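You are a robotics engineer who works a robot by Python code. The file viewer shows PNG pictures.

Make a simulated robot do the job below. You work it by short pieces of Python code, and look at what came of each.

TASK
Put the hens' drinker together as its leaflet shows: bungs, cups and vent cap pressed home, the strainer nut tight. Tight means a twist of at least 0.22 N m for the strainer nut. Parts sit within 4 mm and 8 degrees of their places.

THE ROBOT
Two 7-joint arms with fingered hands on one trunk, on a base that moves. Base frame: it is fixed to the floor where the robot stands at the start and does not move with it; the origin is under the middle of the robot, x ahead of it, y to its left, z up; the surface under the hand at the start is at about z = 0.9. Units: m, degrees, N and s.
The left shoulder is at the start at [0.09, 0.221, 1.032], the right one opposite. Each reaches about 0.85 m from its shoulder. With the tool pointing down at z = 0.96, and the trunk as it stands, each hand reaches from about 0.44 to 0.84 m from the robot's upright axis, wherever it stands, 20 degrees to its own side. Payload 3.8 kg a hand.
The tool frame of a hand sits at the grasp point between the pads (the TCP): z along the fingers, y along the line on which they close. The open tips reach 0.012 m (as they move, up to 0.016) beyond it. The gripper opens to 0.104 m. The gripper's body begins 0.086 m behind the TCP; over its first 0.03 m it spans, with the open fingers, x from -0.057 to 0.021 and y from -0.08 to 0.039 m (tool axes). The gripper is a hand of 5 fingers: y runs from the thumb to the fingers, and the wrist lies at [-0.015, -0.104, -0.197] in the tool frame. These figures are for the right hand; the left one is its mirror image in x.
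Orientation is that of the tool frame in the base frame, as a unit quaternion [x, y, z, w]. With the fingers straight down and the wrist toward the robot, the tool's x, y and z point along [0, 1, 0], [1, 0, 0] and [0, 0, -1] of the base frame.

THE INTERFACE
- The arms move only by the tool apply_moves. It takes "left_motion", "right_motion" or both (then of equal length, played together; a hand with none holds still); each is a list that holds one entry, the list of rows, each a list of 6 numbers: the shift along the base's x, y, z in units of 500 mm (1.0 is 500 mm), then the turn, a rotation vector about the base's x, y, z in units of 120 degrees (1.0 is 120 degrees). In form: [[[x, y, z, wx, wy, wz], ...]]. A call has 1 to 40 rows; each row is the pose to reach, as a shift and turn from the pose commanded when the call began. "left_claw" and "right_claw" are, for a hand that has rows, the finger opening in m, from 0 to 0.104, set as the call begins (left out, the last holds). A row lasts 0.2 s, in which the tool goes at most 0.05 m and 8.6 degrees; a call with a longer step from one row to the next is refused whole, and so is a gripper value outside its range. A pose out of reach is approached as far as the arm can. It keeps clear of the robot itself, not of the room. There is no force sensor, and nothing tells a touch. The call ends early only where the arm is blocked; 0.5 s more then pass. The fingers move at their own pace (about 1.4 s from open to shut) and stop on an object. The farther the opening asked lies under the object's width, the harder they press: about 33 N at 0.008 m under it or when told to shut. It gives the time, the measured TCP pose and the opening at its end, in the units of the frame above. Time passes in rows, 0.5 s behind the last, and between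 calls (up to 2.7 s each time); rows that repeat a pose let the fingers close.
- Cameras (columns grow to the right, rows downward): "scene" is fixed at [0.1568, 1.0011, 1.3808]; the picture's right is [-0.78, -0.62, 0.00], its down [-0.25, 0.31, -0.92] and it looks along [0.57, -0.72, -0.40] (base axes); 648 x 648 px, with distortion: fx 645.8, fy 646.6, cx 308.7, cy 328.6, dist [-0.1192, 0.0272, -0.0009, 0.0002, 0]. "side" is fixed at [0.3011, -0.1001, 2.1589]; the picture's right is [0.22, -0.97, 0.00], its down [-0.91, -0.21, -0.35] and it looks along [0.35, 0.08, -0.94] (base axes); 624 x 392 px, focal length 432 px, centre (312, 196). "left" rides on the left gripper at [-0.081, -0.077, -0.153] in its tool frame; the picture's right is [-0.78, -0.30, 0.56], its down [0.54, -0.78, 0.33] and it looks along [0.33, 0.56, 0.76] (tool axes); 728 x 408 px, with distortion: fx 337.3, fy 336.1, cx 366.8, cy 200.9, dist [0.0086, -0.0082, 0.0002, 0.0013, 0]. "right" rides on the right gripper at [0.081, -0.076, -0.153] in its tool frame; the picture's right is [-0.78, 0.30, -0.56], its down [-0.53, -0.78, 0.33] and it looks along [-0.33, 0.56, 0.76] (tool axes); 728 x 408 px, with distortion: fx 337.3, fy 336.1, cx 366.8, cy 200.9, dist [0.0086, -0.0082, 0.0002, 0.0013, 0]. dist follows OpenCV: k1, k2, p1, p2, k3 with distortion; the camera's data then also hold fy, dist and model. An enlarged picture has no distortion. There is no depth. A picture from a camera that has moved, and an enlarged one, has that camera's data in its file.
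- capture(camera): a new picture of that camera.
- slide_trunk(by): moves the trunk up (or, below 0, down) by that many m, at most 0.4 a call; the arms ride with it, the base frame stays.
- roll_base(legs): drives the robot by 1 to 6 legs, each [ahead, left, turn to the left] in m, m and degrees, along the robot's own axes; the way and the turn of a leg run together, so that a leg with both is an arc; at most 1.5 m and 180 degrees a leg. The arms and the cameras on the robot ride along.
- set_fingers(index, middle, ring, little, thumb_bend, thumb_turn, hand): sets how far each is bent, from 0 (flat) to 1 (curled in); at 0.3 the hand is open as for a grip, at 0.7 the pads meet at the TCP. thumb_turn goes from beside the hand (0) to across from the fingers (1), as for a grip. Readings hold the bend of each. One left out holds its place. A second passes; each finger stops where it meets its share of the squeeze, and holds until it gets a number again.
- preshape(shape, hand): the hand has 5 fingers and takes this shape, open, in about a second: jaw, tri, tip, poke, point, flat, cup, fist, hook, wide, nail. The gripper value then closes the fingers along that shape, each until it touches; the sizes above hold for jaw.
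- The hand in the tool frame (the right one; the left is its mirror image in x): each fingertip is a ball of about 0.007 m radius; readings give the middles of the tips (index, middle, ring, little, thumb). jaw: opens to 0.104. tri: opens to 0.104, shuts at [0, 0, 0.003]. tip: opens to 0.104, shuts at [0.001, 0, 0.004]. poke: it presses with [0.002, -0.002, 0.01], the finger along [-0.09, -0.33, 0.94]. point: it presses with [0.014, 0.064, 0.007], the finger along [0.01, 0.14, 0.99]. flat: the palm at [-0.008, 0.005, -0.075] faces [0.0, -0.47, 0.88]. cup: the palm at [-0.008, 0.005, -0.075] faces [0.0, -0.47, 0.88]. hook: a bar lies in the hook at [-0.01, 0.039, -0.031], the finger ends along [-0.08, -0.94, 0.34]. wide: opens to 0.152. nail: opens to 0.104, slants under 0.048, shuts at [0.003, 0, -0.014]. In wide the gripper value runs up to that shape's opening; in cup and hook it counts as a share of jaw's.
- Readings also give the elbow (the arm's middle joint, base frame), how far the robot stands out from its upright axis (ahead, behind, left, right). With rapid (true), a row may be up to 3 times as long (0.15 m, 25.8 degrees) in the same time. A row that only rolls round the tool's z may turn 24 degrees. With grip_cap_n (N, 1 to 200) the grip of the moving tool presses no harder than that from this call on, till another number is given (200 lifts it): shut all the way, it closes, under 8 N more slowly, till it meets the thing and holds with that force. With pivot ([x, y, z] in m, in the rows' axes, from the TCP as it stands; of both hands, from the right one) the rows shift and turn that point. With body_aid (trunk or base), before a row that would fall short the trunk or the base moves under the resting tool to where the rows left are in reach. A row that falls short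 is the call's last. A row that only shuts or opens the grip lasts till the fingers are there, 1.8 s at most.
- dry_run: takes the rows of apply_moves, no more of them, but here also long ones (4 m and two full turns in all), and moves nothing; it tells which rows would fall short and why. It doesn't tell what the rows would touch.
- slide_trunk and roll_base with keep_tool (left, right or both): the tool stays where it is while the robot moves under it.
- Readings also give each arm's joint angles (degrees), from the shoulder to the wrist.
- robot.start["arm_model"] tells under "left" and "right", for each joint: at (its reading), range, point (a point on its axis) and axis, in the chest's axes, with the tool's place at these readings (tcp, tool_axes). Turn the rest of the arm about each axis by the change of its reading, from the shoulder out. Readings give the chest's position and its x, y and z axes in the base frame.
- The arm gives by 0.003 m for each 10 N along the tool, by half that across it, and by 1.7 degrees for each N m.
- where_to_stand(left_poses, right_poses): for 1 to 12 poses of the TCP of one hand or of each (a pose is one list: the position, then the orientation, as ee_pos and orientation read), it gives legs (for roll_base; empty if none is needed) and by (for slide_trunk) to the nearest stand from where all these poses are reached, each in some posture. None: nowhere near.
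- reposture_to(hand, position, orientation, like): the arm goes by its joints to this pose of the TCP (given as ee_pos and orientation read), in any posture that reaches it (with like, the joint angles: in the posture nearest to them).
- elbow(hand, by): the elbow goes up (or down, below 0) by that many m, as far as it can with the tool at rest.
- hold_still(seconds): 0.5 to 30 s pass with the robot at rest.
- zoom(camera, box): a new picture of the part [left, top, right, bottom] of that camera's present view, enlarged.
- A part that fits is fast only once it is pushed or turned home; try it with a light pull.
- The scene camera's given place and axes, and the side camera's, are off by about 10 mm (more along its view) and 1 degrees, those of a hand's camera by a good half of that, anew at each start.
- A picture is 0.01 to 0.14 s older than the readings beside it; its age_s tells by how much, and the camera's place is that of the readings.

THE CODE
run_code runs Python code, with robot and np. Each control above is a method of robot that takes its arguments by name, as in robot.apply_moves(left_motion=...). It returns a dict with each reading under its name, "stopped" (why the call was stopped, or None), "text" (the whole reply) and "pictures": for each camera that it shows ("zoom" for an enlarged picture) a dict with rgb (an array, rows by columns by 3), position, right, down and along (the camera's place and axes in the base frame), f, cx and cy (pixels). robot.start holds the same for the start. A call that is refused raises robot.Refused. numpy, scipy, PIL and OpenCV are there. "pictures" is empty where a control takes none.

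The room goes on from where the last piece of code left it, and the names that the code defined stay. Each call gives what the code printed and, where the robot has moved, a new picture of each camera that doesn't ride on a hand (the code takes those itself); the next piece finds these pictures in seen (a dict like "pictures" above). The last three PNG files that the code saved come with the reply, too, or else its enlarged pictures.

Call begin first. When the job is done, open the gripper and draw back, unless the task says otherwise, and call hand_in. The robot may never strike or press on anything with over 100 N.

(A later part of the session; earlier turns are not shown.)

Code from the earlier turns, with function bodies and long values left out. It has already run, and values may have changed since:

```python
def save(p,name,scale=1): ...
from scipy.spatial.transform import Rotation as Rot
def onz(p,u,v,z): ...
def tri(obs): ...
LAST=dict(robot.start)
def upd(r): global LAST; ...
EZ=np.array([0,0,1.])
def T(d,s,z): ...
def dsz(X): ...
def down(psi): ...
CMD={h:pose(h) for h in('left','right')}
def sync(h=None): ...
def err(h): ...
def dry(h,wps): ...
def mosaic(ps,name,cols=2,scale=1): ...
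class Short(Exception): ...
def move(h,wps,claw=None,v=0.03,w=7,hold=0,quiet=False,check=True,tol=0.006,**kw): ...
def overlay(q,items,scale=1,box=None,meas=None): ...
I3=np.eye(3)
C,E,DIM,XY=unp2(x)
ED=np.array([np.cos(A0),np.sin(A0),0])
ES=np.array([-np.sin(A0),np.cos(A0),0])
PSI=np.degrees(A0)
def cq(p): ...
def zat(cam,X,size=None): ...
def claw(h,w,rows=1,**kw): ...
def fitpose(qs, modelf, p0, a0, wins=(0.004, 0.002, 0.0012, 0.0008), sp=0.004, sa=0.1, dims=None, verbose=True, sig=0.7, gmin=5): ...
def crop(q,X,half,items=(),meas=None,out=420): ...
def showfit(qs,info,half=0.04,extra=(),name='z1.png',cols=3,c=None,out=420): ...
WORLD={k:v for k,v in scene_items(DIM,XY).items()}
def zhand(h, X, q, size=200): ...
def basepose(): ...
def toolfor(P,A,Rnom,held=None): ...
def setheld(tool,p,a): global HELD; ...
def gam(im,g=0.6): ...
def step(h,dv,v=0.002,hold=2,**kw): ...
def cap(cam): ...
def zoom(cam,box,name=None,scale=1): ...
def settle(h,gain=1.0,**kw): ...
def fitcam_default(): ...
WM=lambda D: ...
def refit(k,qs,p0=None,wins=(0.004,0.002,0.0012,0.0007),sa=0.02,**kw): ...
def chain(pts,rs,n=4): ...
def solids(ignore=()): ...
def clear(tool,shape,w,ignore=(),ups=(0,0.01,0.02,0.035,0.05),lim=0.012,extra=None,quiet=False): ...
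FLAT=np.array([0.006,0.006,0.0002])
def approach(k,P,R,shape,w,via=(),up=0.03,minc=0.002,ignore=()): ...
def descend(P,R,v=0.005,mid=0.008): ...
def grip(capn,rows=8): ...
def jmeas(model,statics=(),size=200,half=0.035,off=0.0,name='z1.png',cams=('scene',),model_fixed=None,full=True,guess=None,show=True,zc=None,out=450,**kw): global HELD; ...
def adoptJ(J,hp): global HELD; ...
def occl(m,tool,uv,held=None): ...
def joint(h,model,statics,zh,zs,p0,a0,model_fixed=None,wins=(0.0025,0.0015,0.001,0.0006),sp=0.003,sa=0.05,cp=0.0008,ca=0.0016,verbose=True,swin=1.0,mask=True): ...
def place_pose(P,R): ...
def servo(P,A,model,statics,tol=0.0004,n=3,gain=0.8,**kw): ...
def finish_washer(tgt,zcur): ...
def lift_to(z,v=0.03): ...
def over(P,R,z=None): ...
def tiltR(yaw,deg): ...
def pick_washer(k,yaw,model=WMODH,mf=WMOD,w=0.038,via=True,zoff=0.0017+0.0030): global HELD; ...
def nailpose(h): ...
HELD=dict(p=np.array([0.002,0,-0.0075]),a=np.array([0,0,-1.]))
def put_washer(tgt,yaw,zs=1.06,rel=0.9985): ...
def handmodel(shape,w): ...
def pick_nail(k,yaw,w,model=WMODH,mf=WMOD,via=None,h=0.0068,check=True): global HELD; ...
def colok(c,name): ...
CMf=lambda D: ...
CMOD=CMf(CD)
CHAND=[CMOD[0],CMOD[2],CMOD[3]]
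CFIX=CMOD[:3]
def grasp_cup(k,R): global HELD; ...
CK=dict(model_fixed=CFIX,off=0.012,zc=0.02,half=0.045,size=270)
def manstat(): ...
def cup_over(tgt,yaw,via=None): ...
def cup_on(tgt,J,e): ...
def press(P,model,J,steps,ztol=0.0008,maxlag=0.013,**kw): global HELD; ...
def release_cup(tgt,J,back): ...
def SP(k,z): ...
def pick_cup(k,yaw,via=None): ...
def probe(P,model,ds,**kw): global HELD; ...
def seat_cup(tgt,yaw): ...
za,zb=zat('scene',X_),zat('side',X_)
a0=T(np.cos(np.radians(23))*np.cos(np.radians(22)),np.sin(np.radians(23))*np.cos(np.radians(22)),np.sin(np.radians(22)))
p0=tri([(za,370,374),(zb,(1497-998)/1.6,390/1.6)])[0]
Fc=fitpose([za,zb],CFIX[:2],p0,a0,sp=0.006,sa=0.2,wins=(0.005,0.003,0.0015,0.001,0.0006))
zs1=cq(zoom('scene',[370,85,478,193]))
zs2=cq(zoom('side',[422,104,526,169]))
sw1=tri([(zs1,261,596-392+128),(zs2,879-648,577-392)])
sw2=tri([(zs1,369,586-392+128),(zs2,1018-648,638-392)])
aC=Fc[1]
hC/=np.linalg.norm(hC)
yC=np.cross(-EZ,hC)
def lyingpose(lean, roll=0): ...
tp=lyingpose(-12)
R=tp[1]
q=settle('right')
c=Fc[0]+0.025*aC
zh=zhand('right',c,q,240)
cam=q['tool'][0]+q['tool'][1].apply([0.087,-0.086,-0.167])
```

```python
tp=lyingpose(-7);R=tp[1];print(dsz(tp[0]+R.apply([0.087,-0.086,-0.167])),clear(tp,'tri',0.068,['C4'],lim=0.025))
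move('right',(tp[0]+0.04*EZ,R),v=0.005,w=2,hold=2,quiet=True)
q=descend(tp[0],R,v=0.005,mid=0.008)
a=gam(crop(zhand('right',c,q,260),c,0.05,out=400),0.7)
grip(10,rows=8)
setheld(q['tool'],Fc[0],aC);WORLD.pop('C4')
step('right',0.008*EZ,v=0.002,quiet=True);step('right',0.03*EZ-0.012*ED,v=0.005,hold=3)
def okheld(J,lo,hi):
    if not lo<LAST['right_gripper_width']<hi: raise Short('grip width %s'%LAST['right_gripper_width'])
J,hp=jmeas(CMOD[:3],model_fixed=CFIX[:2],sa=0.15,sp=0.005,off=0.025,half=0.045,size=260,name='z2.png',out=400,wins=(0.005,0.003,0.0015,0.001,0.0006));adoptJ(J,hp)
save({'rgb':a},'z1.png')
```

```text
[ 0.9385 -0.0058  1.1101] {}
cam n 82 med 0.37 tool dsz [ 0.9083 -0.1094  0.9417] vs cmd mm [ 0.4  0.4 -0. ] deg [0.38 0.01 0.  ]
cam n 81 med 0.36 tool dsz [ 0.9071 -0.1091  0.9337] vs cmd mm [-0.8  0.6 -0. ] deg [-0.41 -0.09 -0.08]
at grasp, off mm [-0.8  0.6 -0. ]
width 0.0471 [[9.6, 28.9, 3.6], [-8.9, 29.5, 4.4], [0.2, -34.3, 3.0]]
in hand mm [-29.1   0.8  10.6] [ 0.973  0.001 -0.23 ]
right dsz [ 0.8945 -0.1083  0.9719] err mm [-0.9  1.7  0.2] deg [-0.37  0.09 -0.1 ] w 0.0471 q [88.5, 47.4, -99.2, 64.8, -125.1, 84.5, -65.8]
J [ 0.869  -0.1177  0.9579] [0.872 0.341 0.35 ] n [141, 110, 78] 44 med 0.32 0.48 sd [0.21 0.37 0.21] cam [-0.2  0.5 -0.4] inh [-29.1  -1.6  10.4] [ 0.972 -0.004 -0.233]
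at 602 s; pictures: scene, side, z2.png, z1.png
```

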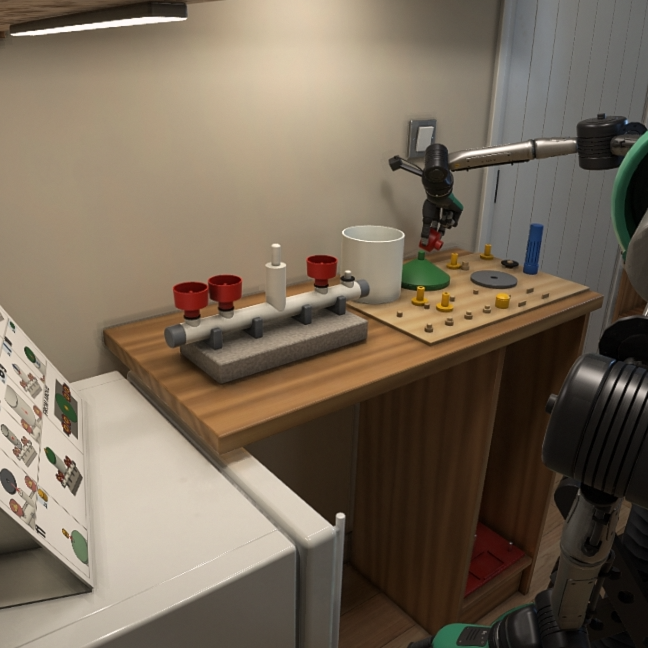

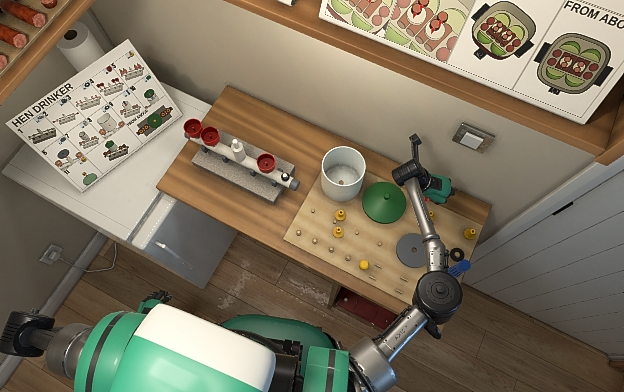

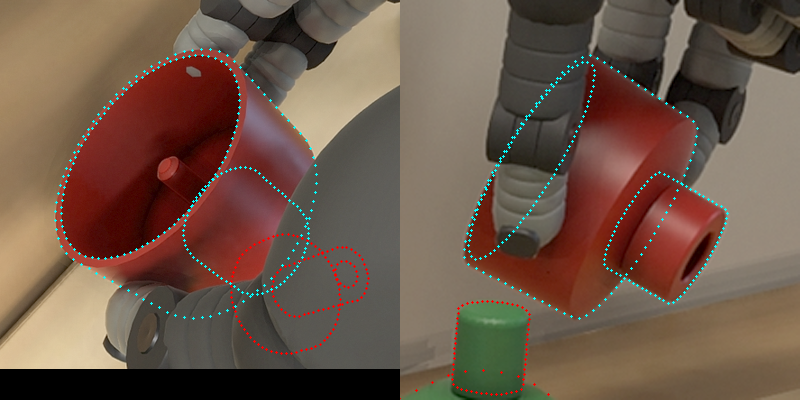

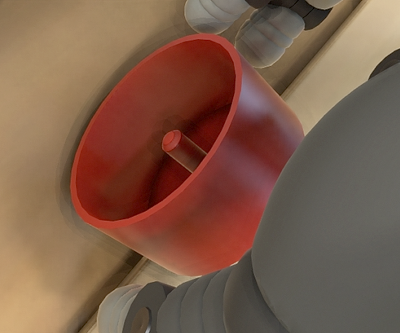

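```python
import inspect
print({k:v for k,v in LAST.items() if k.startswith('right') or k in('time',)})
print(dsz(CMD['right'][0]),CMD['right'][1].as_matrix().round(3))
print(HELD, list(WORLD.keys()), DIM if 'DIM' in globals() else None, CK)
q1=cap('scene');q2=cap('right')
save(q1['rgb'],'a.png') if False else None
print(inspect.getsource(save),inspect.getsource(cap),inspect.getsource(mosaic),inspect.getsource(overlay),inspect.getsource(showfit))
```

```text
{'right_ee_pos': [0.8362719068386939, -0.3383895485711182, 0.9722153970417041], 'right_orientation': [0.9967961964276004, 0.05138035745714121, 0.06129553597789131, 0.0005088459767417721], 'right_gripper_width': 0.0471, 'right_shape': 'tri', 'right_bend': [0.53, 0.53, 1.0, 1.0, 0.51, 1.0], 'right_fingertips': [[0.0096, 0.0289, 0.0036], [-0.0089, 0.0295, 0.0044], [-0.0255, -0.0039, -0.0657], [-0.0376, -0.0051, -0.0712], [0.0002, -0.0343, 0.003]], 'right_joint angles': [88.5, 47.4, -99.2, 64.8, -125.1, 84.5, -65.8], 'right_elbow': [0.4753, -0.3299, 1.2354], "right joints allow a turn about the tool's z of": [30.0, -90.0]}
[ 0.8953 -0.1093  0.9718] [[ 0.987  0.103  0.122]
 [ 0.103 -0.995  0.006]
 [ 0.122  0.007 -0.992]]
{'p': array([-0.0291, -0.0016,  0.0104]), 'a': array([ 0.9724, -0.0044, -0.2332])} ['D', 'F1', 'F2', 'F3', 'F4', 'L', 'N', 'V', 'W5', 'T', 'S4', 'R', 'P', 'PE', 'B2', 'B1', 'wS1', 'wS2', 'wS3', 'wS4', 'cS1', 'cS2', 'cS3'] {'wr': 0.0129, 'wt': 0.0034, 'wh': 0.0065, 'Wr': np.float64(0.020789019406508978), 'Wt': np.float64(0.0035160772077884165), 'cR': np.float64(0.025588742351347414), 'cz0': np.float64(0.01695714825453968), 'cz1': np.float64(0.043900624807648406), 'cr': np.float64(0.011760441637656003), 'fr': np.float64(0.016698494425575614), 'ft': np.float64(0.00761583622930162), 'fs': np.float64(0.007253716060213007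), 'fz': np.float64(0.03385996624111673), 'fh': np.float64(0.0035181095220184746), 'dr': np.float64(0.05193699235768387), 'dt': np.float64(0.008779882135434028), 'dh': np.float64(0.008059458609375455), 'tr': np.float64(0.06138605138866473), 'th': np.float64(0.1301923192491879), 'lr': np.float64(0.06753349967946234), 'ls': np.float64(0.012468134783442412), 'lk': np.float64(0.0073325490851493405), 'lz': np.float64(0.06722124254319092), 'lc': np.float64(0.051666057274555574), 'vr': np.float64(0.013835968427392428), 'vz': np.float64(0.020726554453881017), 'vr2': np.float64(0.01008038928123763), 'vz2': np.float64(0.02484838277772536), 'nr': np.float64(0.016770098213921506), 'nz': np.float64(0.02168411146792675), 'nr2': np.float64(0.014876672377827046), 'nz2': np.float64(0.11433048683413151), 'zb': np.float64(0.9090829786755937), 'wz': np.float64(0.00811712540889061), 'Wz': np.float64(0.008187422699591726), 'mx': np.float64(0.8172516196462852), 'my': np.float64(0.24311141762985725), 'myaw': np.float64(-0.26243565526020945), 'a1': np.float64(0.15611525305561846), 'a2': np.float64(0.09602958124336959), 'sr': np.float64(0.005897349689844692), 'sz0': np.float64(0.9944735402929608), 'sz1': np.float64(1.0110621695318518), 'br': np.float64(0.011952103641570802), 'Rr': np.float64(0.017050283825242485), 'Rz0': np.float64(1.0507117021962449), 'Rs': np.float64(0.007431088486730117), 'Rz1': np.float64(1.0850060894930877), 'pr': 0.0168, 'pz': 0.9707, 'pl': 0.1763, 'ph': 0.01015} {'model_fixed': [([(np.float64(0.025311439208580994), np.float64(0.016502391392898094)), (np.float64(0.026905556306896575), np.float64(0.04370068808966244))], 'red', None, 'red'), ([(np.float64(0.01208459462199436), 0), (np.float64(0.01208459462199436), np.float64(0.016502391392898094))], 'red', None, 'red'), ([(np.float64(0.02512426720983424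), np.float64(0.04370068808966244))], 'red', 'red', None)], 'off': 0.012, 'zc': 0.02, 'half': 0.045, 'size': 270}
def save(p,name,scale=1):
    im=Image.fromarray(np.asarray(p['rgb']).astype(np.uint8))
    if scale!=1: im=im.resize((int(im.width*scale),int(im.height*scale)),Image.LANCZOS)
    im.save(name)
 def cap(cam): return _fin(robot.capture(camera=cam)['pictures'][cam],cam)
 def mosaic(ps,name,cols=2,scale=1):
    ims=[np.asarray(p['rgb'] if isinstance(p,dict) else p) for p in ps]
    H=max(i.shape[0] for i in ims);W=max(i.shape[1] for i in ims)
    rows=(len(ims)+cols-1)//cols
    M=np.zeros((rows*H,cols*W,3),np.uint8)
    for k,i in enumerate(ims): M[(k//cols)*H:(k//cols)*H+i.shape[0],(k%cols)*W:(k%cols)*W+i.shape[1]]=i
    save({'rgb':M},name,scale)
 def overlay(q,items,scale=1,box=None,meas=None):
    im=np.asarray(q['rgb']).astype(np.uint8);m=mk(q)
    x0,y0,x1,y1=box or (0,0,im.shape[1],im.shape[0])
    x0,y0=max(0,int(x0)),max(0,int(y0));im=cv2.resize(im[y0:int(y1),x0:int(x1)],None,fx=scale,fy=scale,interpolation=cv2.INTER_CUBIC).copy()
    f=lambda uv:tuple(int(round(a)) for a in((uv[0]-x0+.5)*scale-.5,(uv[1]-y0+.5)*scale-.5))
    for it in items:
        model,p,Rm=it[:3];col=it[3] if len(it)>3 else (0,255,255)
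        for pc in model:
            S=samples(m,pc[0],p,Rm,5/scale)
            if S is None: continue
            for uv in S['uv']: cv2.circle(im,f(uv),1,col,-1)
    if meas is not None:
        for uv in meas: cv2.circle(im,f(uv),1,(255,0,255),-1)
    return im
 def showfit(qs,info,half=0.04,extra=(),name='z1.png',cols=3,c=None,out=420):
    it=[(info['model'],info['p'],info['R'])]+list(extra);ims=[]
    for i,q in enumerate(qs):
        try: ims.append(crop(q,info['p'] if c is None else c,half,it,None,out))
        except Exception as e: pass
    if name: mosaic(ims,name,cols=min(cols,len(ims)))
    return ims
at 602 s; pictures: none, as the robot has not moved
```

```python
save(q1,'a.png',1.5);save(q2,'b.png',1.5)
```

```text
at 602 s; pictures: a.png, b.png
```

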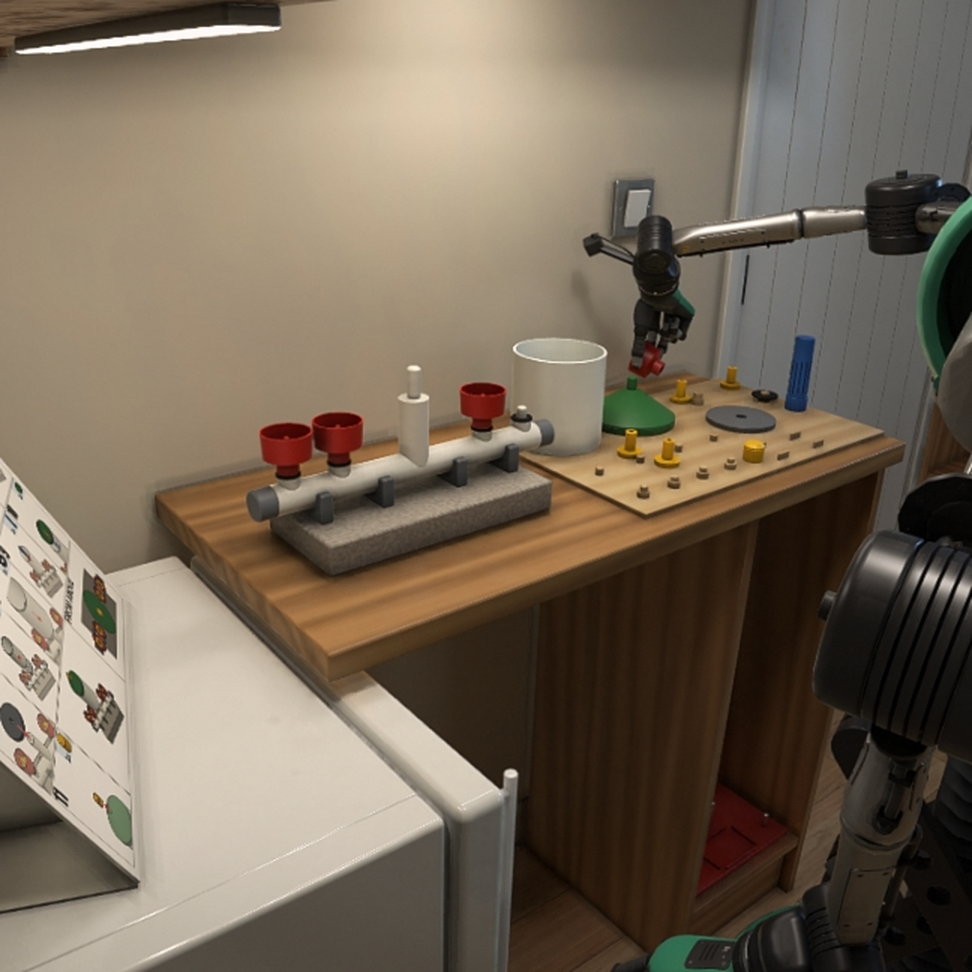

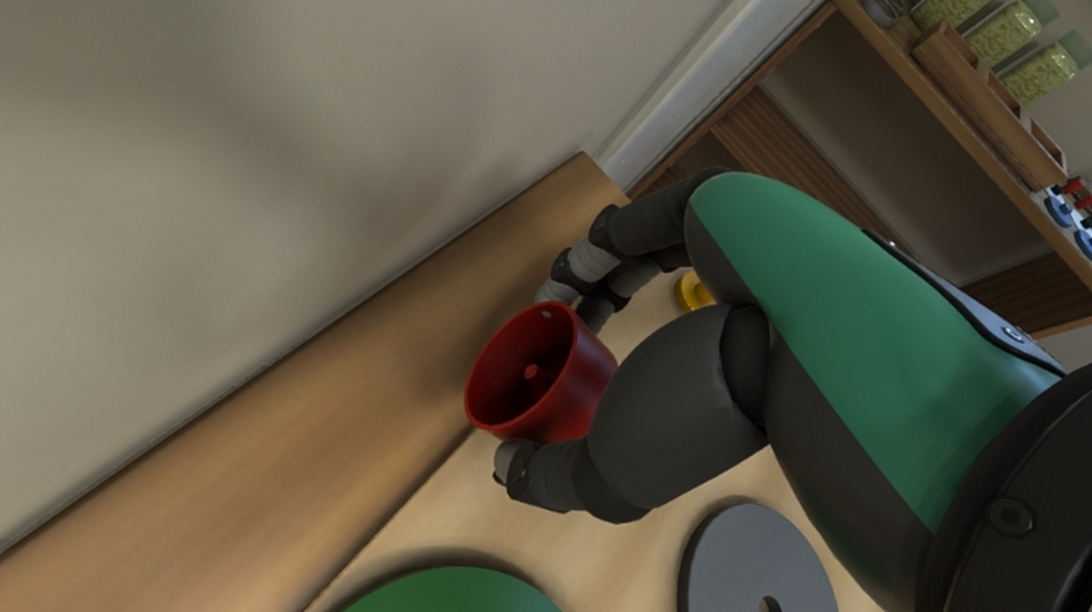

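```python
R=CMD['right'][1]
move('right',[(T(0.875,-0.11,1.01),R),(T(0.85,-0.11,1.04),R)],v=0.01,hold=1)
assert LAST['right_gripper_width']>0.04
move('right',[(T(0.76,-0.10,1.07),R),(T(0.66,-0.02,1.07),R)],v=0.015,hold=3)
J,hp=jmeas(CHAND,model_fixed=CFIX,sa=0.08,off=0.025,half=0.045,size=260,name='z2.png',out=400,wins=(0.004,0.002,0.001,0.0006))
print(hp, basepose())
```

```text
right dsz [ 0.8499 -0.1092  1.0396] err mm [ 0.1  0.8 -0.4] deg [0.02 0.03 0.05] w 0.0471 q [95.3, 57.1, -97.2, 83.1, -124.6, 95.5, -63.7]
right dsz [ 0.6599 -0.0186  1.0714] err mm [0.3 1.3 1.4] deg [0.01 0.15 0.05] w 0.0471 q [106.5, 60.4, -104.9, 123.9, -110.1, 113.5, -30.9]
J [ 0.6339 -0.0273  1.0563] [0.873 0.342 0.347] n [192, 123, 105] 499 med 0.34 0.3 sd [0.13 0.29 0.14] cam [-0.8  0.6 -0.2] inh [-29.   -1.7  10.5] [ 0.973 -0.003 -0.232]
{'p': array([-0.029 , -0.0017,  0.0105]), 'a': array([ 0.9727, -0.0032, -0.232 ])} [0.2051 0.0691 4.6   ]
at 609 s; pictures: scene, side, z2.png
```

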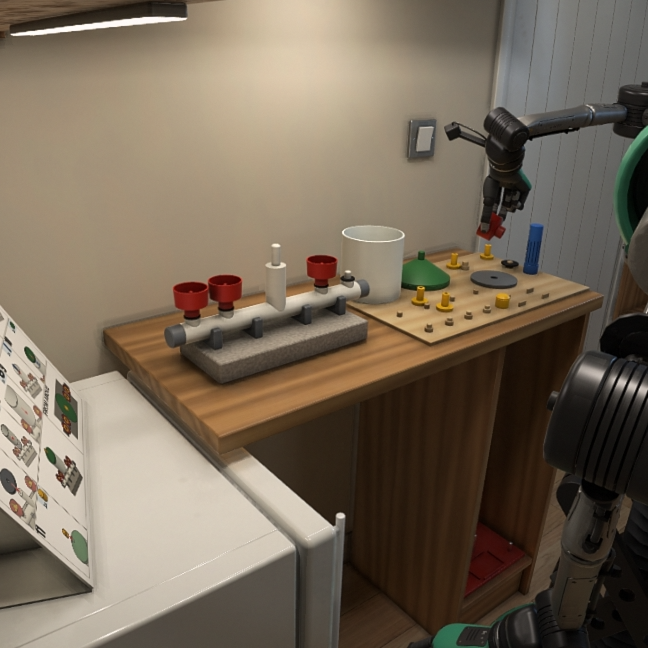

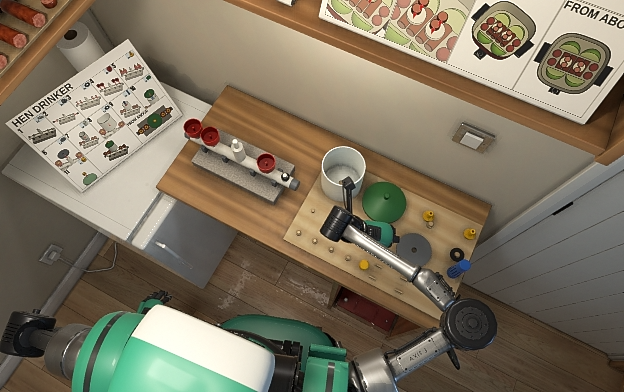

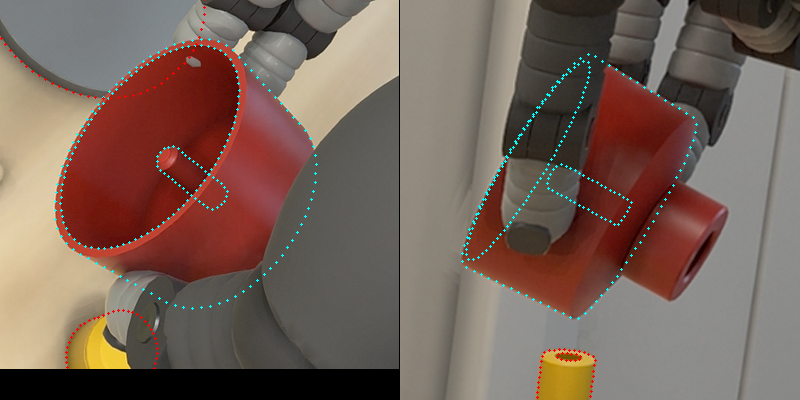

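```python
adoptJ(J,hp)
def hs(az,tilt):
    # z_tool azimuth az (from +d toward +s), tilt from straight down; +x_tool up
    hv=np.cos(np.radians(az))*ED+np.sin(np.radians(az))*ES
    z=np.sin(np.radians(tilt))*hv-np.cos(np.radians(tilt))*EZ
    x=np.cos(np.radians(tilt))*hv+np.sin(np.radians(tilt))*EZ
    return Rot.from_matrix(np.c_[x,np.cross(z,x),z])
for az in (20,35,50,65,80):
    R=hs(az,76.6);tp=toolfor(SP('S4',1.014),EZ,R)
    mid=(T(0.64,0.2,1.12),hs(az,40))
    t=dry('right',[mid,(tp[0]+0.06*EZ,tp[1]),tp,(tp[0]-0.02*EZ,tp[1])])
    print(az,t[:330].replace('\n',' | '));print('   ',clear(toolfor(SP('S4',0.998),EZ,R),'tri',0.066,['S4','wS4'],lim=0.03))
```

```text
20 every row is in reach | right fingertips at the last pose, as now bent (base frame): [[0.782, 0.062, 1.033], [0.777, 0.061, 1.015], [0.703, 0.088, 1.016], [0.695, 0.088, 1.006], [0.773, 0.124, 1.025]]
    {'B2': (26.2, 'middle'), 'wS3': (25.9, 'thumb'), 'cS3': (-10.1, 'thumb')}
35 every row is in reach | right fingertips at the last pose, as now bent (base frame): [[0.789, 0.064, 1.033], [0.785, 0.063, 1.015], [0.707, 0.069, 1.016], [0.699, 0.067, 1.006], [0.765, 0.122, 1.025]]
    {'B2': (21.7, 'little'), 'wS3': (29.5, 'thumb'), 'cS3': (-0.6, 'thumb')}
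50 every row is in reach | right fingertips at the last pose, as now bent (base frame): [[0.796, 0.068, 1.033], [0.793, 0.066, 1.015], [0.715, 0.052, 1.016], [0.708, 0.048, 1.006], [0.757, 0.118, 1.025]]
    {'B2': (16.3, 'little'), 'cS3': (10.6, 'thumb')}
65 right hand would fall short: row 2, 3, 4 (row 2: joint 3, 5 at its end (1 is at the shoulder); short by 0.03 m and 10.0 degrees; another posture of the arm reaches the last pose; with body_aid the robot looks for a place from which the rows are in reach) | right fingertips at the last pose, as now bent (base frame): [[0.802, 0.074
    {'B2': (13.7, 'little'), 'cS3': (21.9, 'thumb')}
80 right hand would fall short: row 2, 3, 4 (row 2: joint 5 at its end (1 is at the shoulder); short by 0.054 m and 16.0 degrees; another posture of the arm reaches the last pose; with body_aid the robot looks for a place from which the rows are in reach) | right fingertips at the last pose, as now bent (base frame): [[0.805, 0.081, 
    {'T': (18.7, 'palm'), 'P': (30.0, 'ring'), 'B2': (12.6, 'little')}
at 609 s; pictures: scene, side
```

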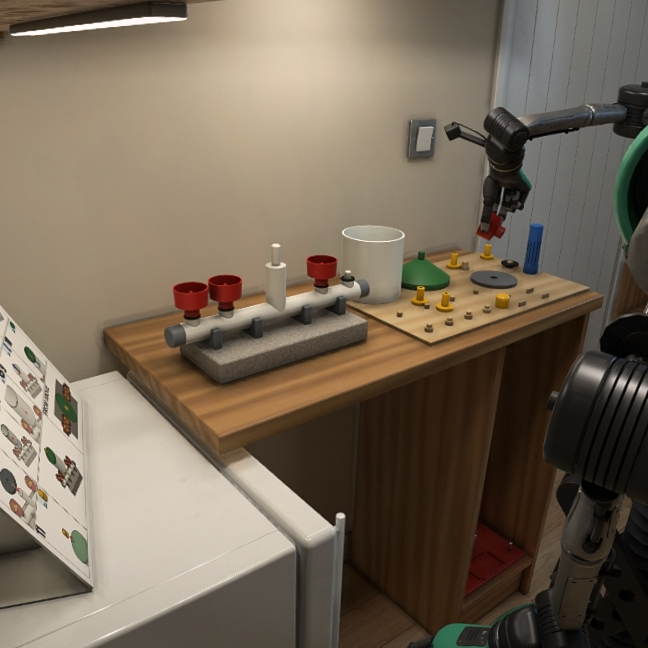

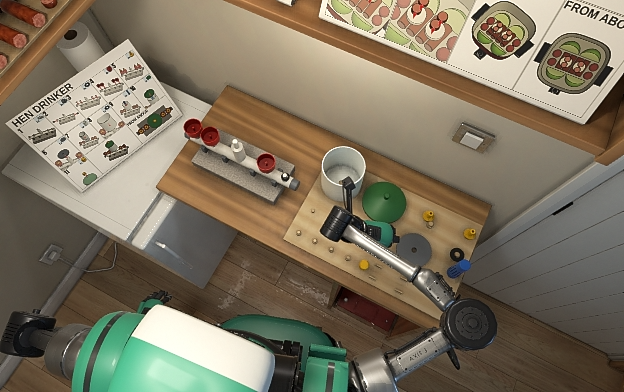

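```python
R=hs(50,76.6);tp=toolfor(SP('S4',1.014),EZ,R)
mid=(T(0.63,0.16,1.11),hs(50,40))
move('right',[mid],v=0.015,w=4,hold=1);assert LAST['right_gripper_width']>0.04
move('right',[(T(0.66,0.24,1.10),tp[1])],v=0.012,w=4,hold=1);assert LAST['right_gripper_width']>0.04
move('right',[(tp[0]+0.04*EZ,tp[1])],v=0.01,w=4,hold=1);assert LAST['right_gripper_width']>0.04
move('right',[(tp[0]+0.015*EZ,tp[1])],v=0.005,w=4,hold=4)
print(dsz(LAST['right_elbow']))
J,hp=jmeas(CHAND,manstat(),sa=0.08,name='z2.png',wins=(0.005,0.003,0.002,0.001,0.0006),**CK)
q=cap('right');mosaic([overlay(cq(q),[s for k,s in WORLD.items()],1.5)],'b.png',cols=1)
```

```text
right dsz [0.6301 0.16   1.1102] err mm [0.1 0.  0.2] deg [ 0.03  0.18 -0.13] w 0.0468 q [113.3, 45.6, -109.4, 138.8, -132.2, 96.2, -13.3]
right dsz [0.6602 0.2391 1.1011] err mm [-0.1 -1.   1.1] deg [0.06 0.26 0.13] w 0.0468 q [115.1, 20.9, -134.1, 128.6, -164.3, 96.0, 35.3]
right dsz [0.7256 0.2871 1.0862] err mm [0.2 0.1 1.5] deg [0.06 0.26 0.13] w 0.047 q [112.1, 15.8, -133.2, 111.3, -163.1, 84.7, 32.7]
right dsz [0.7239 0.2864 1.0611] err mm [-1.6 -0.1  1.4] deg [-0.14  0.36  0.15] w 0.047 q [110.0, 12.8, -136.5, 108.9, -164.1, 84.8, 36.8]
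[ 0.5578 -0.0272  1.3243]
J [0.727  0.2919 1.0306] [-0.006 -0.     1.   ] n [182, 119, 186] 339 med 0.39 0.53 sd [0.17 0.18 0.08] cam [ 1.8  3.  -0.5] inh [-29.4  -1.7  11. ] [ 0.971 -0.012 -0.24 ]
at 619 s; pictures: scene, side, z2.png, b.png
```

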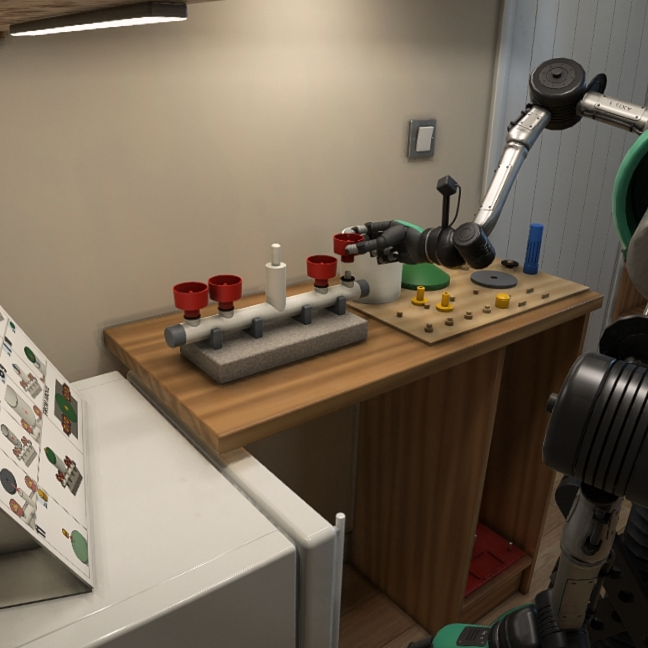

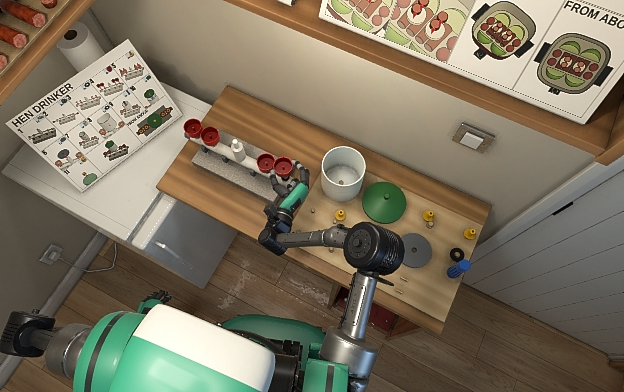

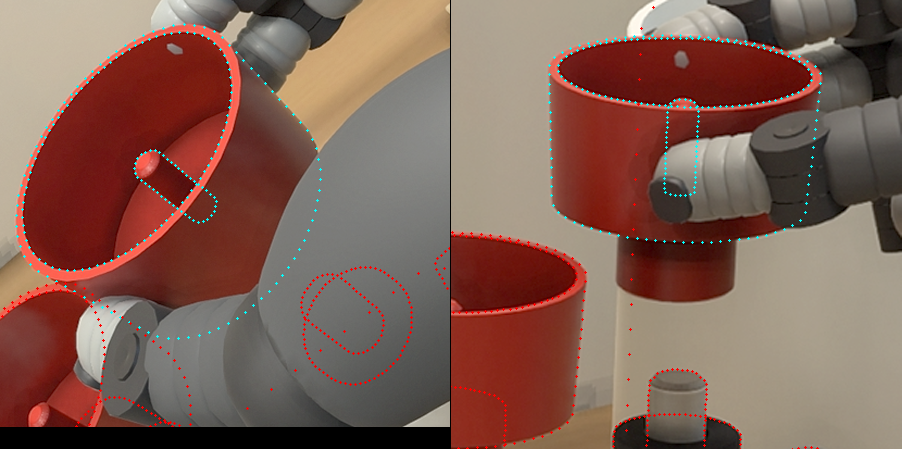

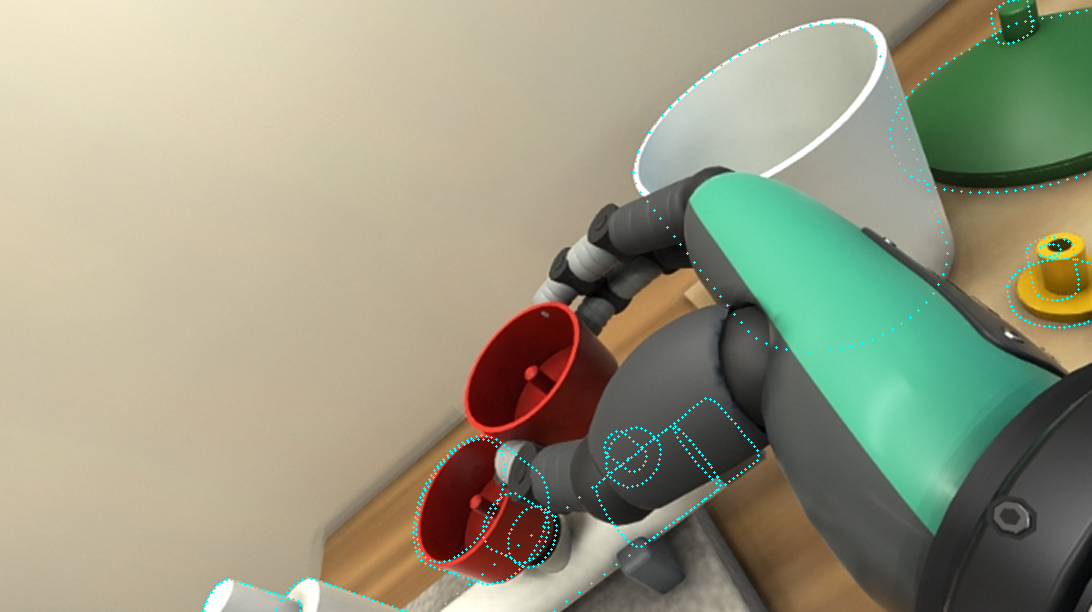

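```python
adoptJ(J,hp)
step('right',0.008*EZ,v=0.004,hold=1,quiet=True)
r=upd(robot.elbow(hand='right',by=-0.04));print(LAST['right_joint angles'],dsz(LAST['right_elbow']),err('right'),LAST['right_gripper_width'])
sync()
J,hp=jmeas(CHAND,manstat(),sa=0.08,name='z2.png',wins=(0.005,0.003,0.002,0.001,0.0006),**CK)
```

```text
[111.0, 13.3, -136.0, 109.8, -163.5, 84.7, 36.1] [ 0.5561 -0.0346  1.3314] (array([-1.9688, -1.7272, -1.359 ]), array([ 0.0295, -0.0903, -0.0628])) 0.0473
J [0.7258 0.2912 1.0385] [0.008 0.014 1.   ] n [184, 122, 184] 316 med 0.35 0.48 sd [0.17 0.19 0.08] cam [1.1 1.4 0.5] inh [-29.5  -2.1  10.1] [ 0.976 -0.008 -0.22 ]
at 620 s; pictures: scene, side, z2.png
```

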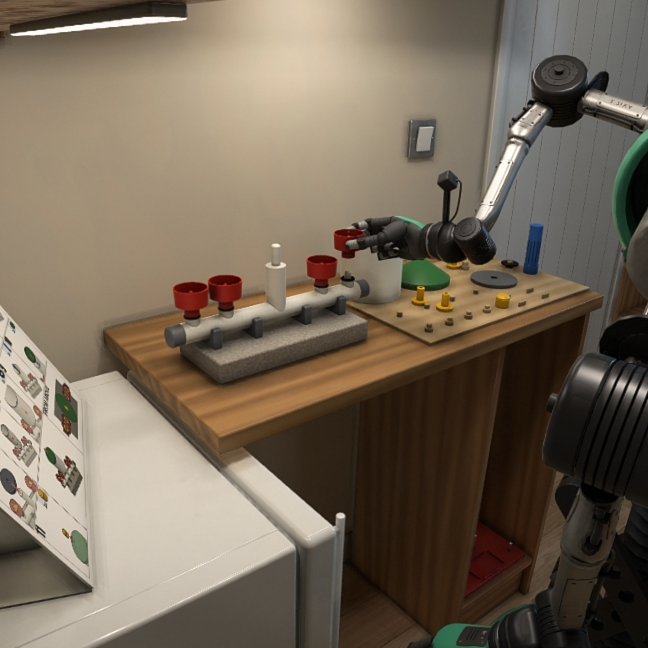

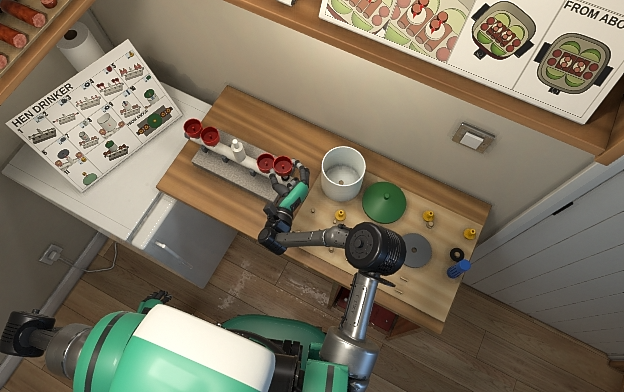

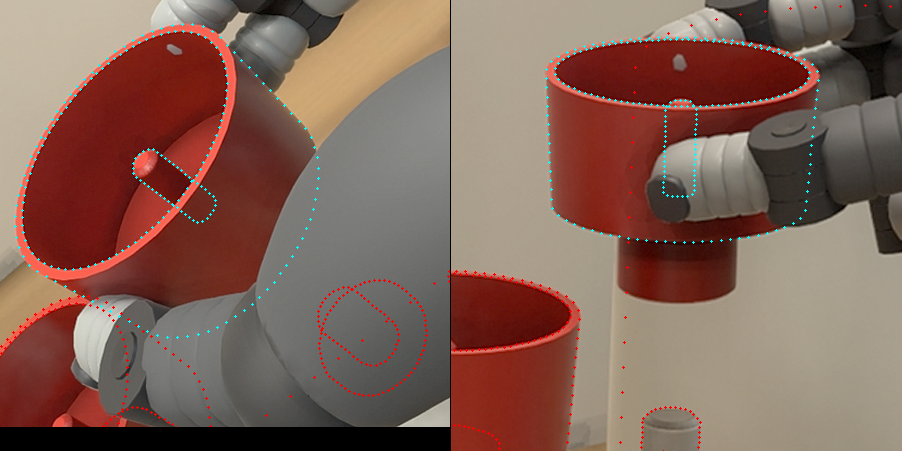

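```python
adoptJ(J,hp)
step('right',SP('S4',1.022)-J[0],v=0.003,hold=4)
J,hp=jmeas(CHAND,manstat(),sa=0.05,name='z2.png',wins=(0.004,0.002,0.001,0.0006),**CK);adoptJ(J,hp)
step('right',SP('S4',1.0145)-J[0],v=0.002,hold=4)
J,e=servo(SP('S4',1.014),EZ,CHAND,manstat(),sa=0.02,name='z2.png',tol=0.0005,n=4,gain=0.6,wins=(0.0035,0.002,0.001,0.0006),**CK)
print(LAST['right_joint angles'])
```

```text
right dsz [0.726  0.2862 1.0522] err mm [-0.3 -0.7 -0.9] deg [ 0.02  0.02 -0.02] w 0.0473 q [108.1, 11.7, -137.6, 107.1, -165.0, 84.6, 38.1]
J [0.727  0.2918 1.0221] [0.02  0.003 1.   ] n [177, 106, 178] 357 med 0.39 0.43 sd [0.16 0.17 0.07] cam [0.4 2.6 1.7] inh [-28.9  -2.7  10. ] [ 0.975  0.008 -0.221]
right dsz [0.7252 0.2853 1.0439] err mm [-1.7 -0.9 -1. ] deg [-0.11  0.04  0.06] w 0.0473 q [110.2, 9.6, -139.6, 107.7, -163.1, 84.4, 40.6]
J [0.7255 0.2915 1.0135] [0.016 0.007 1.   ] n [174, 114, 176] 393 med 0.4 0.51 sd [0.16 0.16 0.07] cam [0.8 2.  1.4] inh [-29.1  -2.5   9.9] [ 0.975  0.002 -0.221]
   offset mm [-0.69  0.82 -0.52] tilt 1.0
J [0.7258 0.2902 1.0142] [0.016 0.007 1.   ] n [180, 116, 174] 396 med 0.41 0.47 sd [0.15 0.15 0.07] cam [1.3 0.6 1.3] inh [-29.1  -2.6   9.9] [ 0.975  0.002 -0.221]
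   offset mm [-0.39 -0.45  0.2 ] tilt 1.0
J [0.7263 0.2896 1.0136] [-0.001  0.021  1.   ] n [181, 115, 179] 402 med 0.39 0.45 sd [0.15 0.15 0.07] cam [1.3 0.6 1.2] inh [-29.7  -1.8   9.9] [ 0.975 -0.02  -0.221]
   offset mm [ 0.07 -1.09 -0.44] tilt 1.2
J [0.7268 0.291  1.0146] [0.009 0.012 1.   ] n [179, 113, 178] 400 med 0.39 0.45 sd [0.16 0.15 0.07] cam [0.4 1.4 0.4] inh [-29.3  -2.2  10. ] [ 0.975 -0.007 -0.222]
   offset mm [0.59 0.28 0.61] tilt 0.8
[110.4, 9.8, -139.6, 107.7, -163.1, 84.3, 40.4]
at 627 s; pictures: scene, side, z2.png
```

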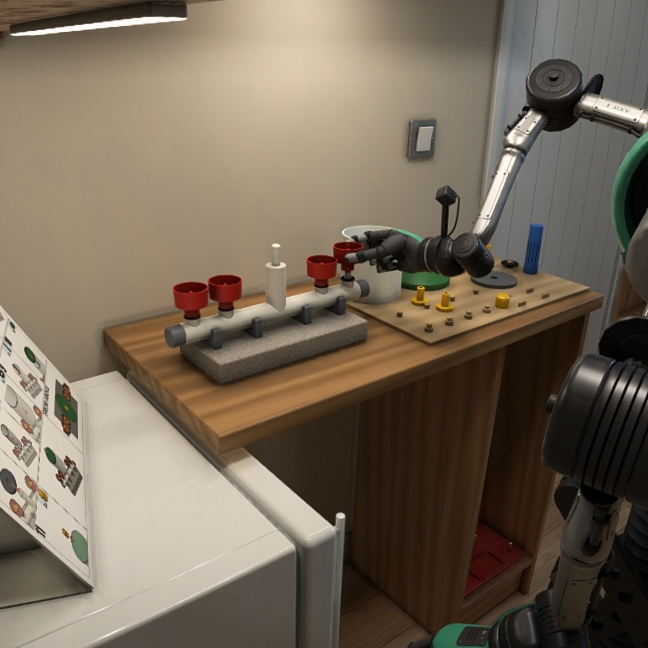

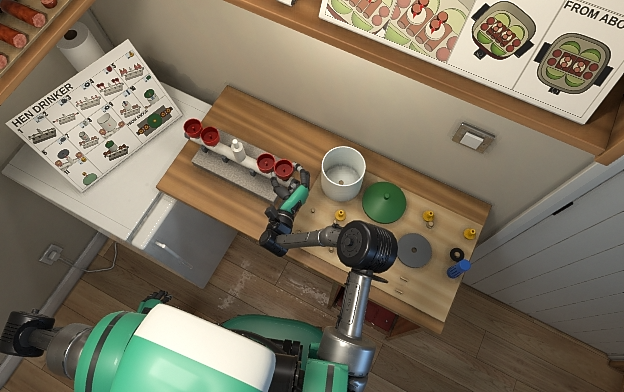

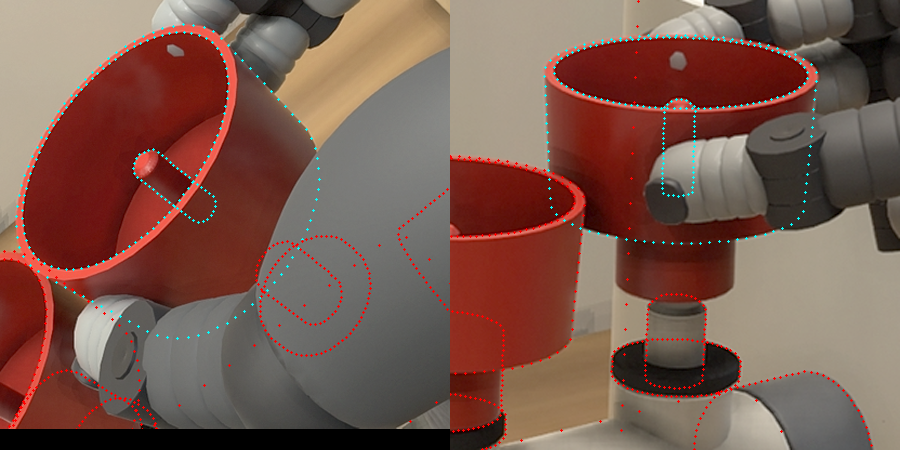

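```python
J,hp=cup_on('S4',J,e)
```

```text
J [0.7257 0.2907 1.0054] [0.006 0.01  1.   ] n [180, 115, 170] 416 med 0.38 0.43 sd [0.15 0.15 0.07] cam [ 0.9  0.5 -0.5] inh [-29.3  -2.1  10.1] [ 0.975 -0.008 -0.224]
on? [-0.4703 -0.003  -5.6352] lag [-0.8715 -0.1941 -0.5952]
at 629 s; pictures: scene, side, z3.png
```

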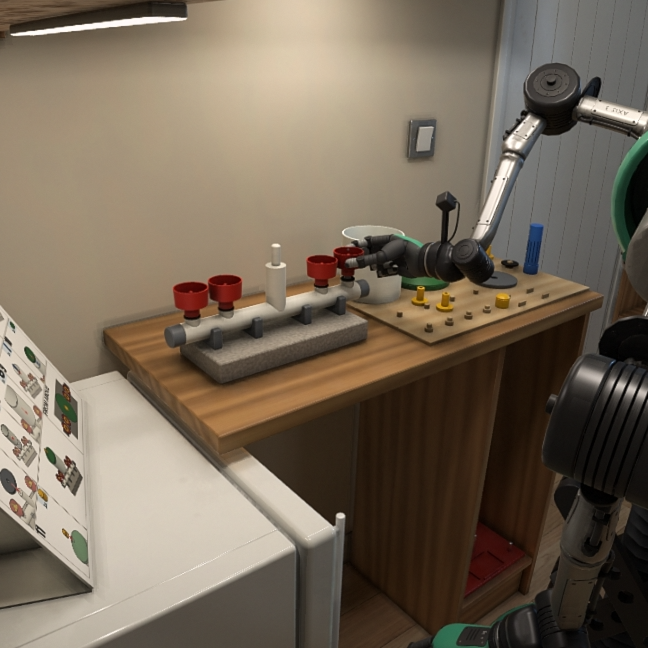

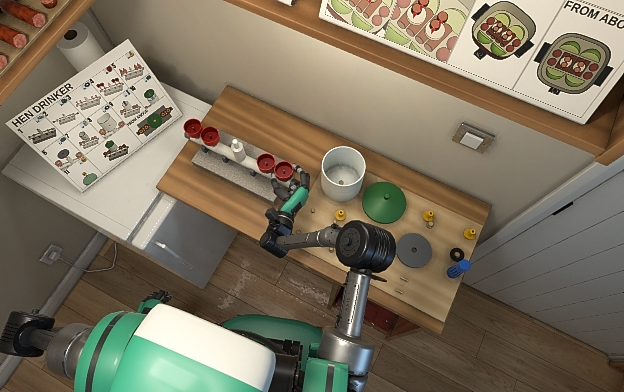

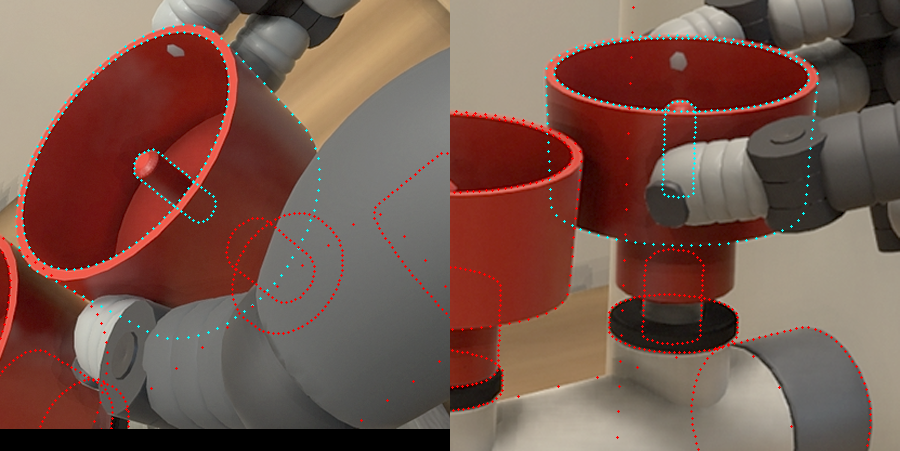

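```python
Pz=SP('S4',0.998)
J,o,lag=probe(Pz,CHAND,-0.006,**CK)
J,o,lag=probe(Pz,CHAND,-0.004,**CK)
print(LAST['right_gripper_width'])
```

```text
step -6.0 gap [0.04 0.07 1.7 ] axis [0.009 0.01  1.   ] lag [-0.2 -0.2 -0.3] inh [-29.2  -2.2  10. ]
step -4.0 gap [-0.07 -0.06  1.56] axis [ 0.002 -0.     1.   ] lag [-0.6 -0.5  2.4] inh [-28.1  -2.4   9.9]
0.0472
at 632 s; pictures: scene, side, z3.png
```

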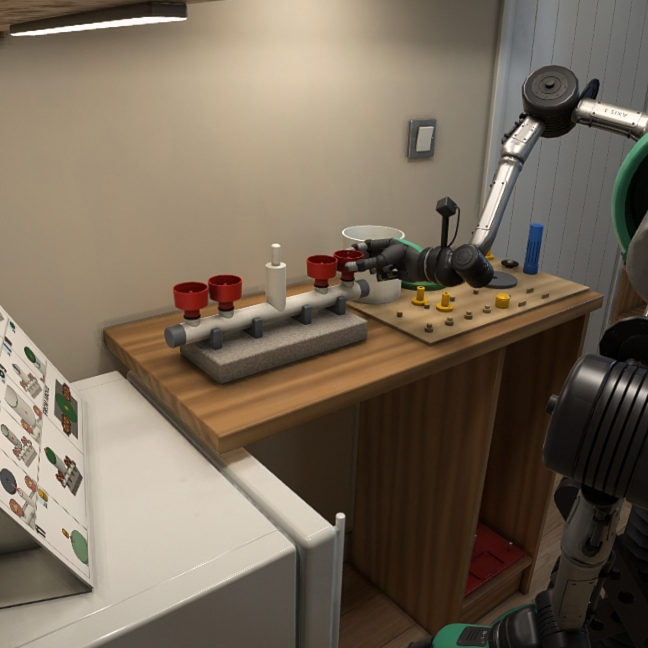

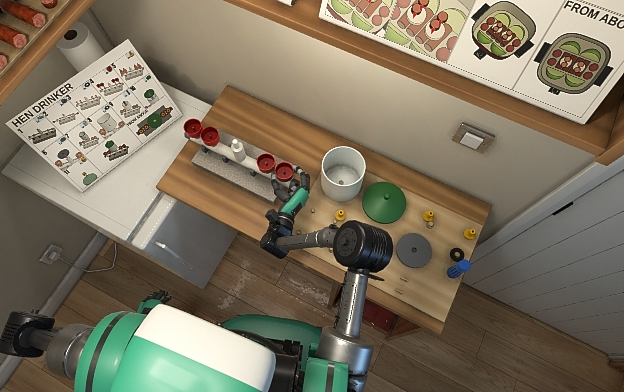

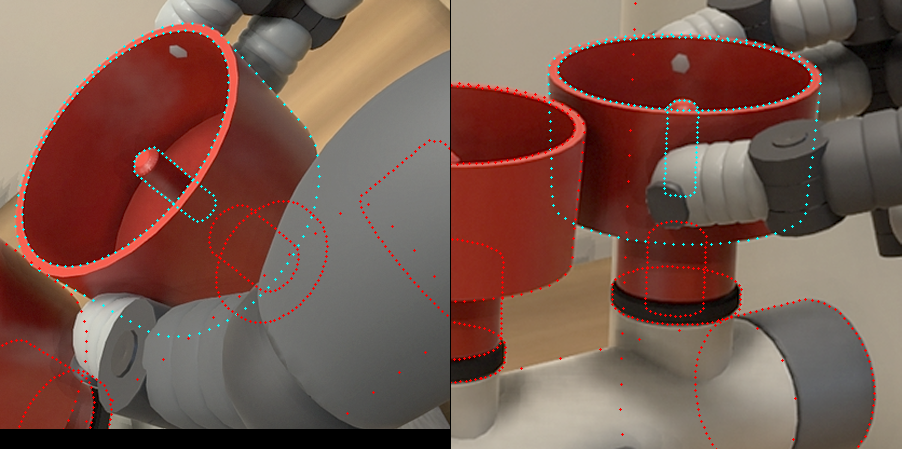

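```python
J,o,lag=probe(Pz,CHAND,-0.002,**CK)
J,o,lag=probe(Pz,CHAND,0.0085,**CK)
print(LAST['right_gripper_width'])
```

```text
step -2.0 gap [-0.03 -0.09  1.54] axis [ 0.002 -0.001  1.   ] lag [-0.7 -0.7  3.9] inh [-27.6  -2.4   9.9]
step 8.5 gap [-0.1   0.01  1.57] axis [0.001 0.    1.   ] lag [-0.4 -0.2 -1.5] inh [-30.7  -2.1  10.4]
0.0467
at 635 s; pictures: scene, side, z3.png
```

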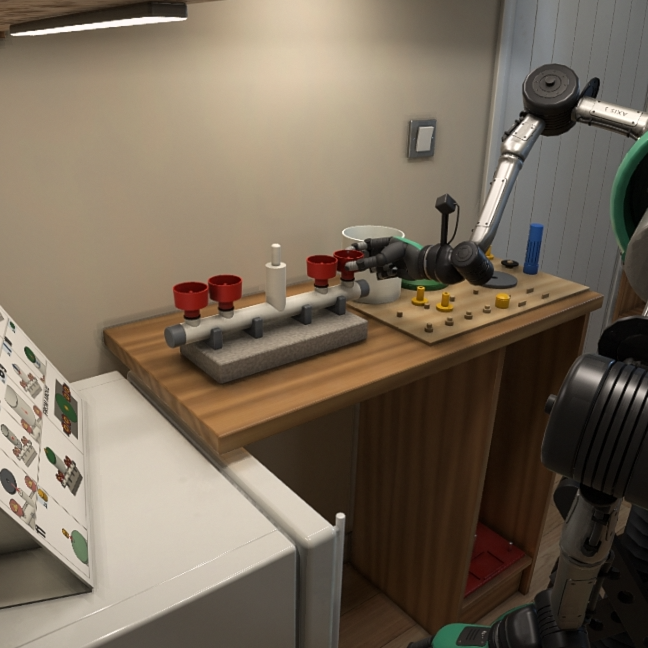

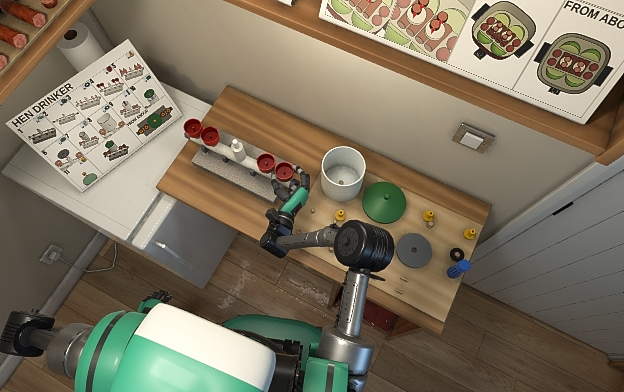

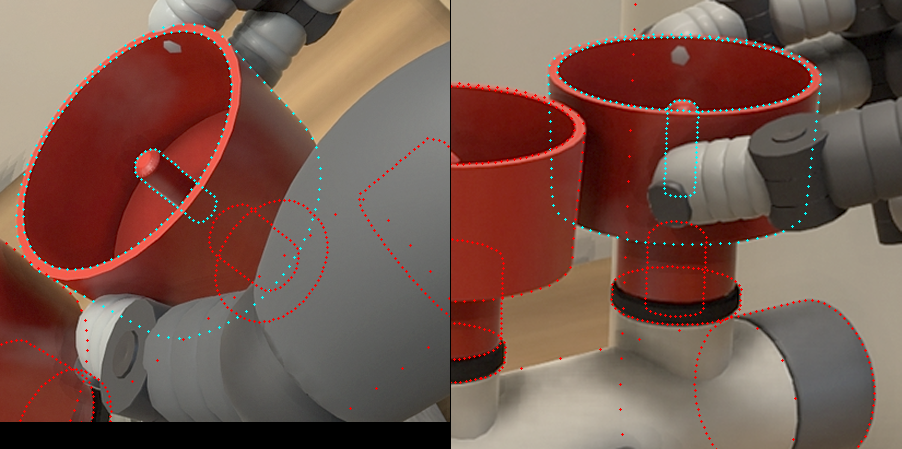

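```python
step('right',-0.002*EZ,v=0.002,hold=1,tol=0.02,quiet=True)
claw('right',0.064,rows=4);step('right',0.06*EZ,v=0.008,quiet=True)
WORLD['cS4']=(CFIX,SP('S4',0.9995),I3);WORLD.pop('S4',None)
R=CMD['right'][1]
move('right',[(T(0.66,0.24,1.12),R),(T(0.64,0.16,1.13),hs(50,40)),(T(0.68,0.10,1.13),down(PSI-40))],v=0.025,hold=1)
# leaflet again
z1=zoom('side',[0,30,190,200]);z2=zoom('scene',[0,290,140,600])
save(z1,'a.png',1.5);save(z2,'b.png',1.5);print(z1['rgb'].shape,z2['rgb'].shape)
```

```text
right dsz [0.6781 0.0975 1.1305] err mm [-2.5 -2.   0.5] deg [0.29 0.21 0.2 ] w 0.0627 q [139.5, 33.4, -128.5, 111.8, -88.2, 90.2, -56.0]
(392, 624, 3) (648, 648, 3)
at 643 s; pictures: scene, side, a.png, b.png
```

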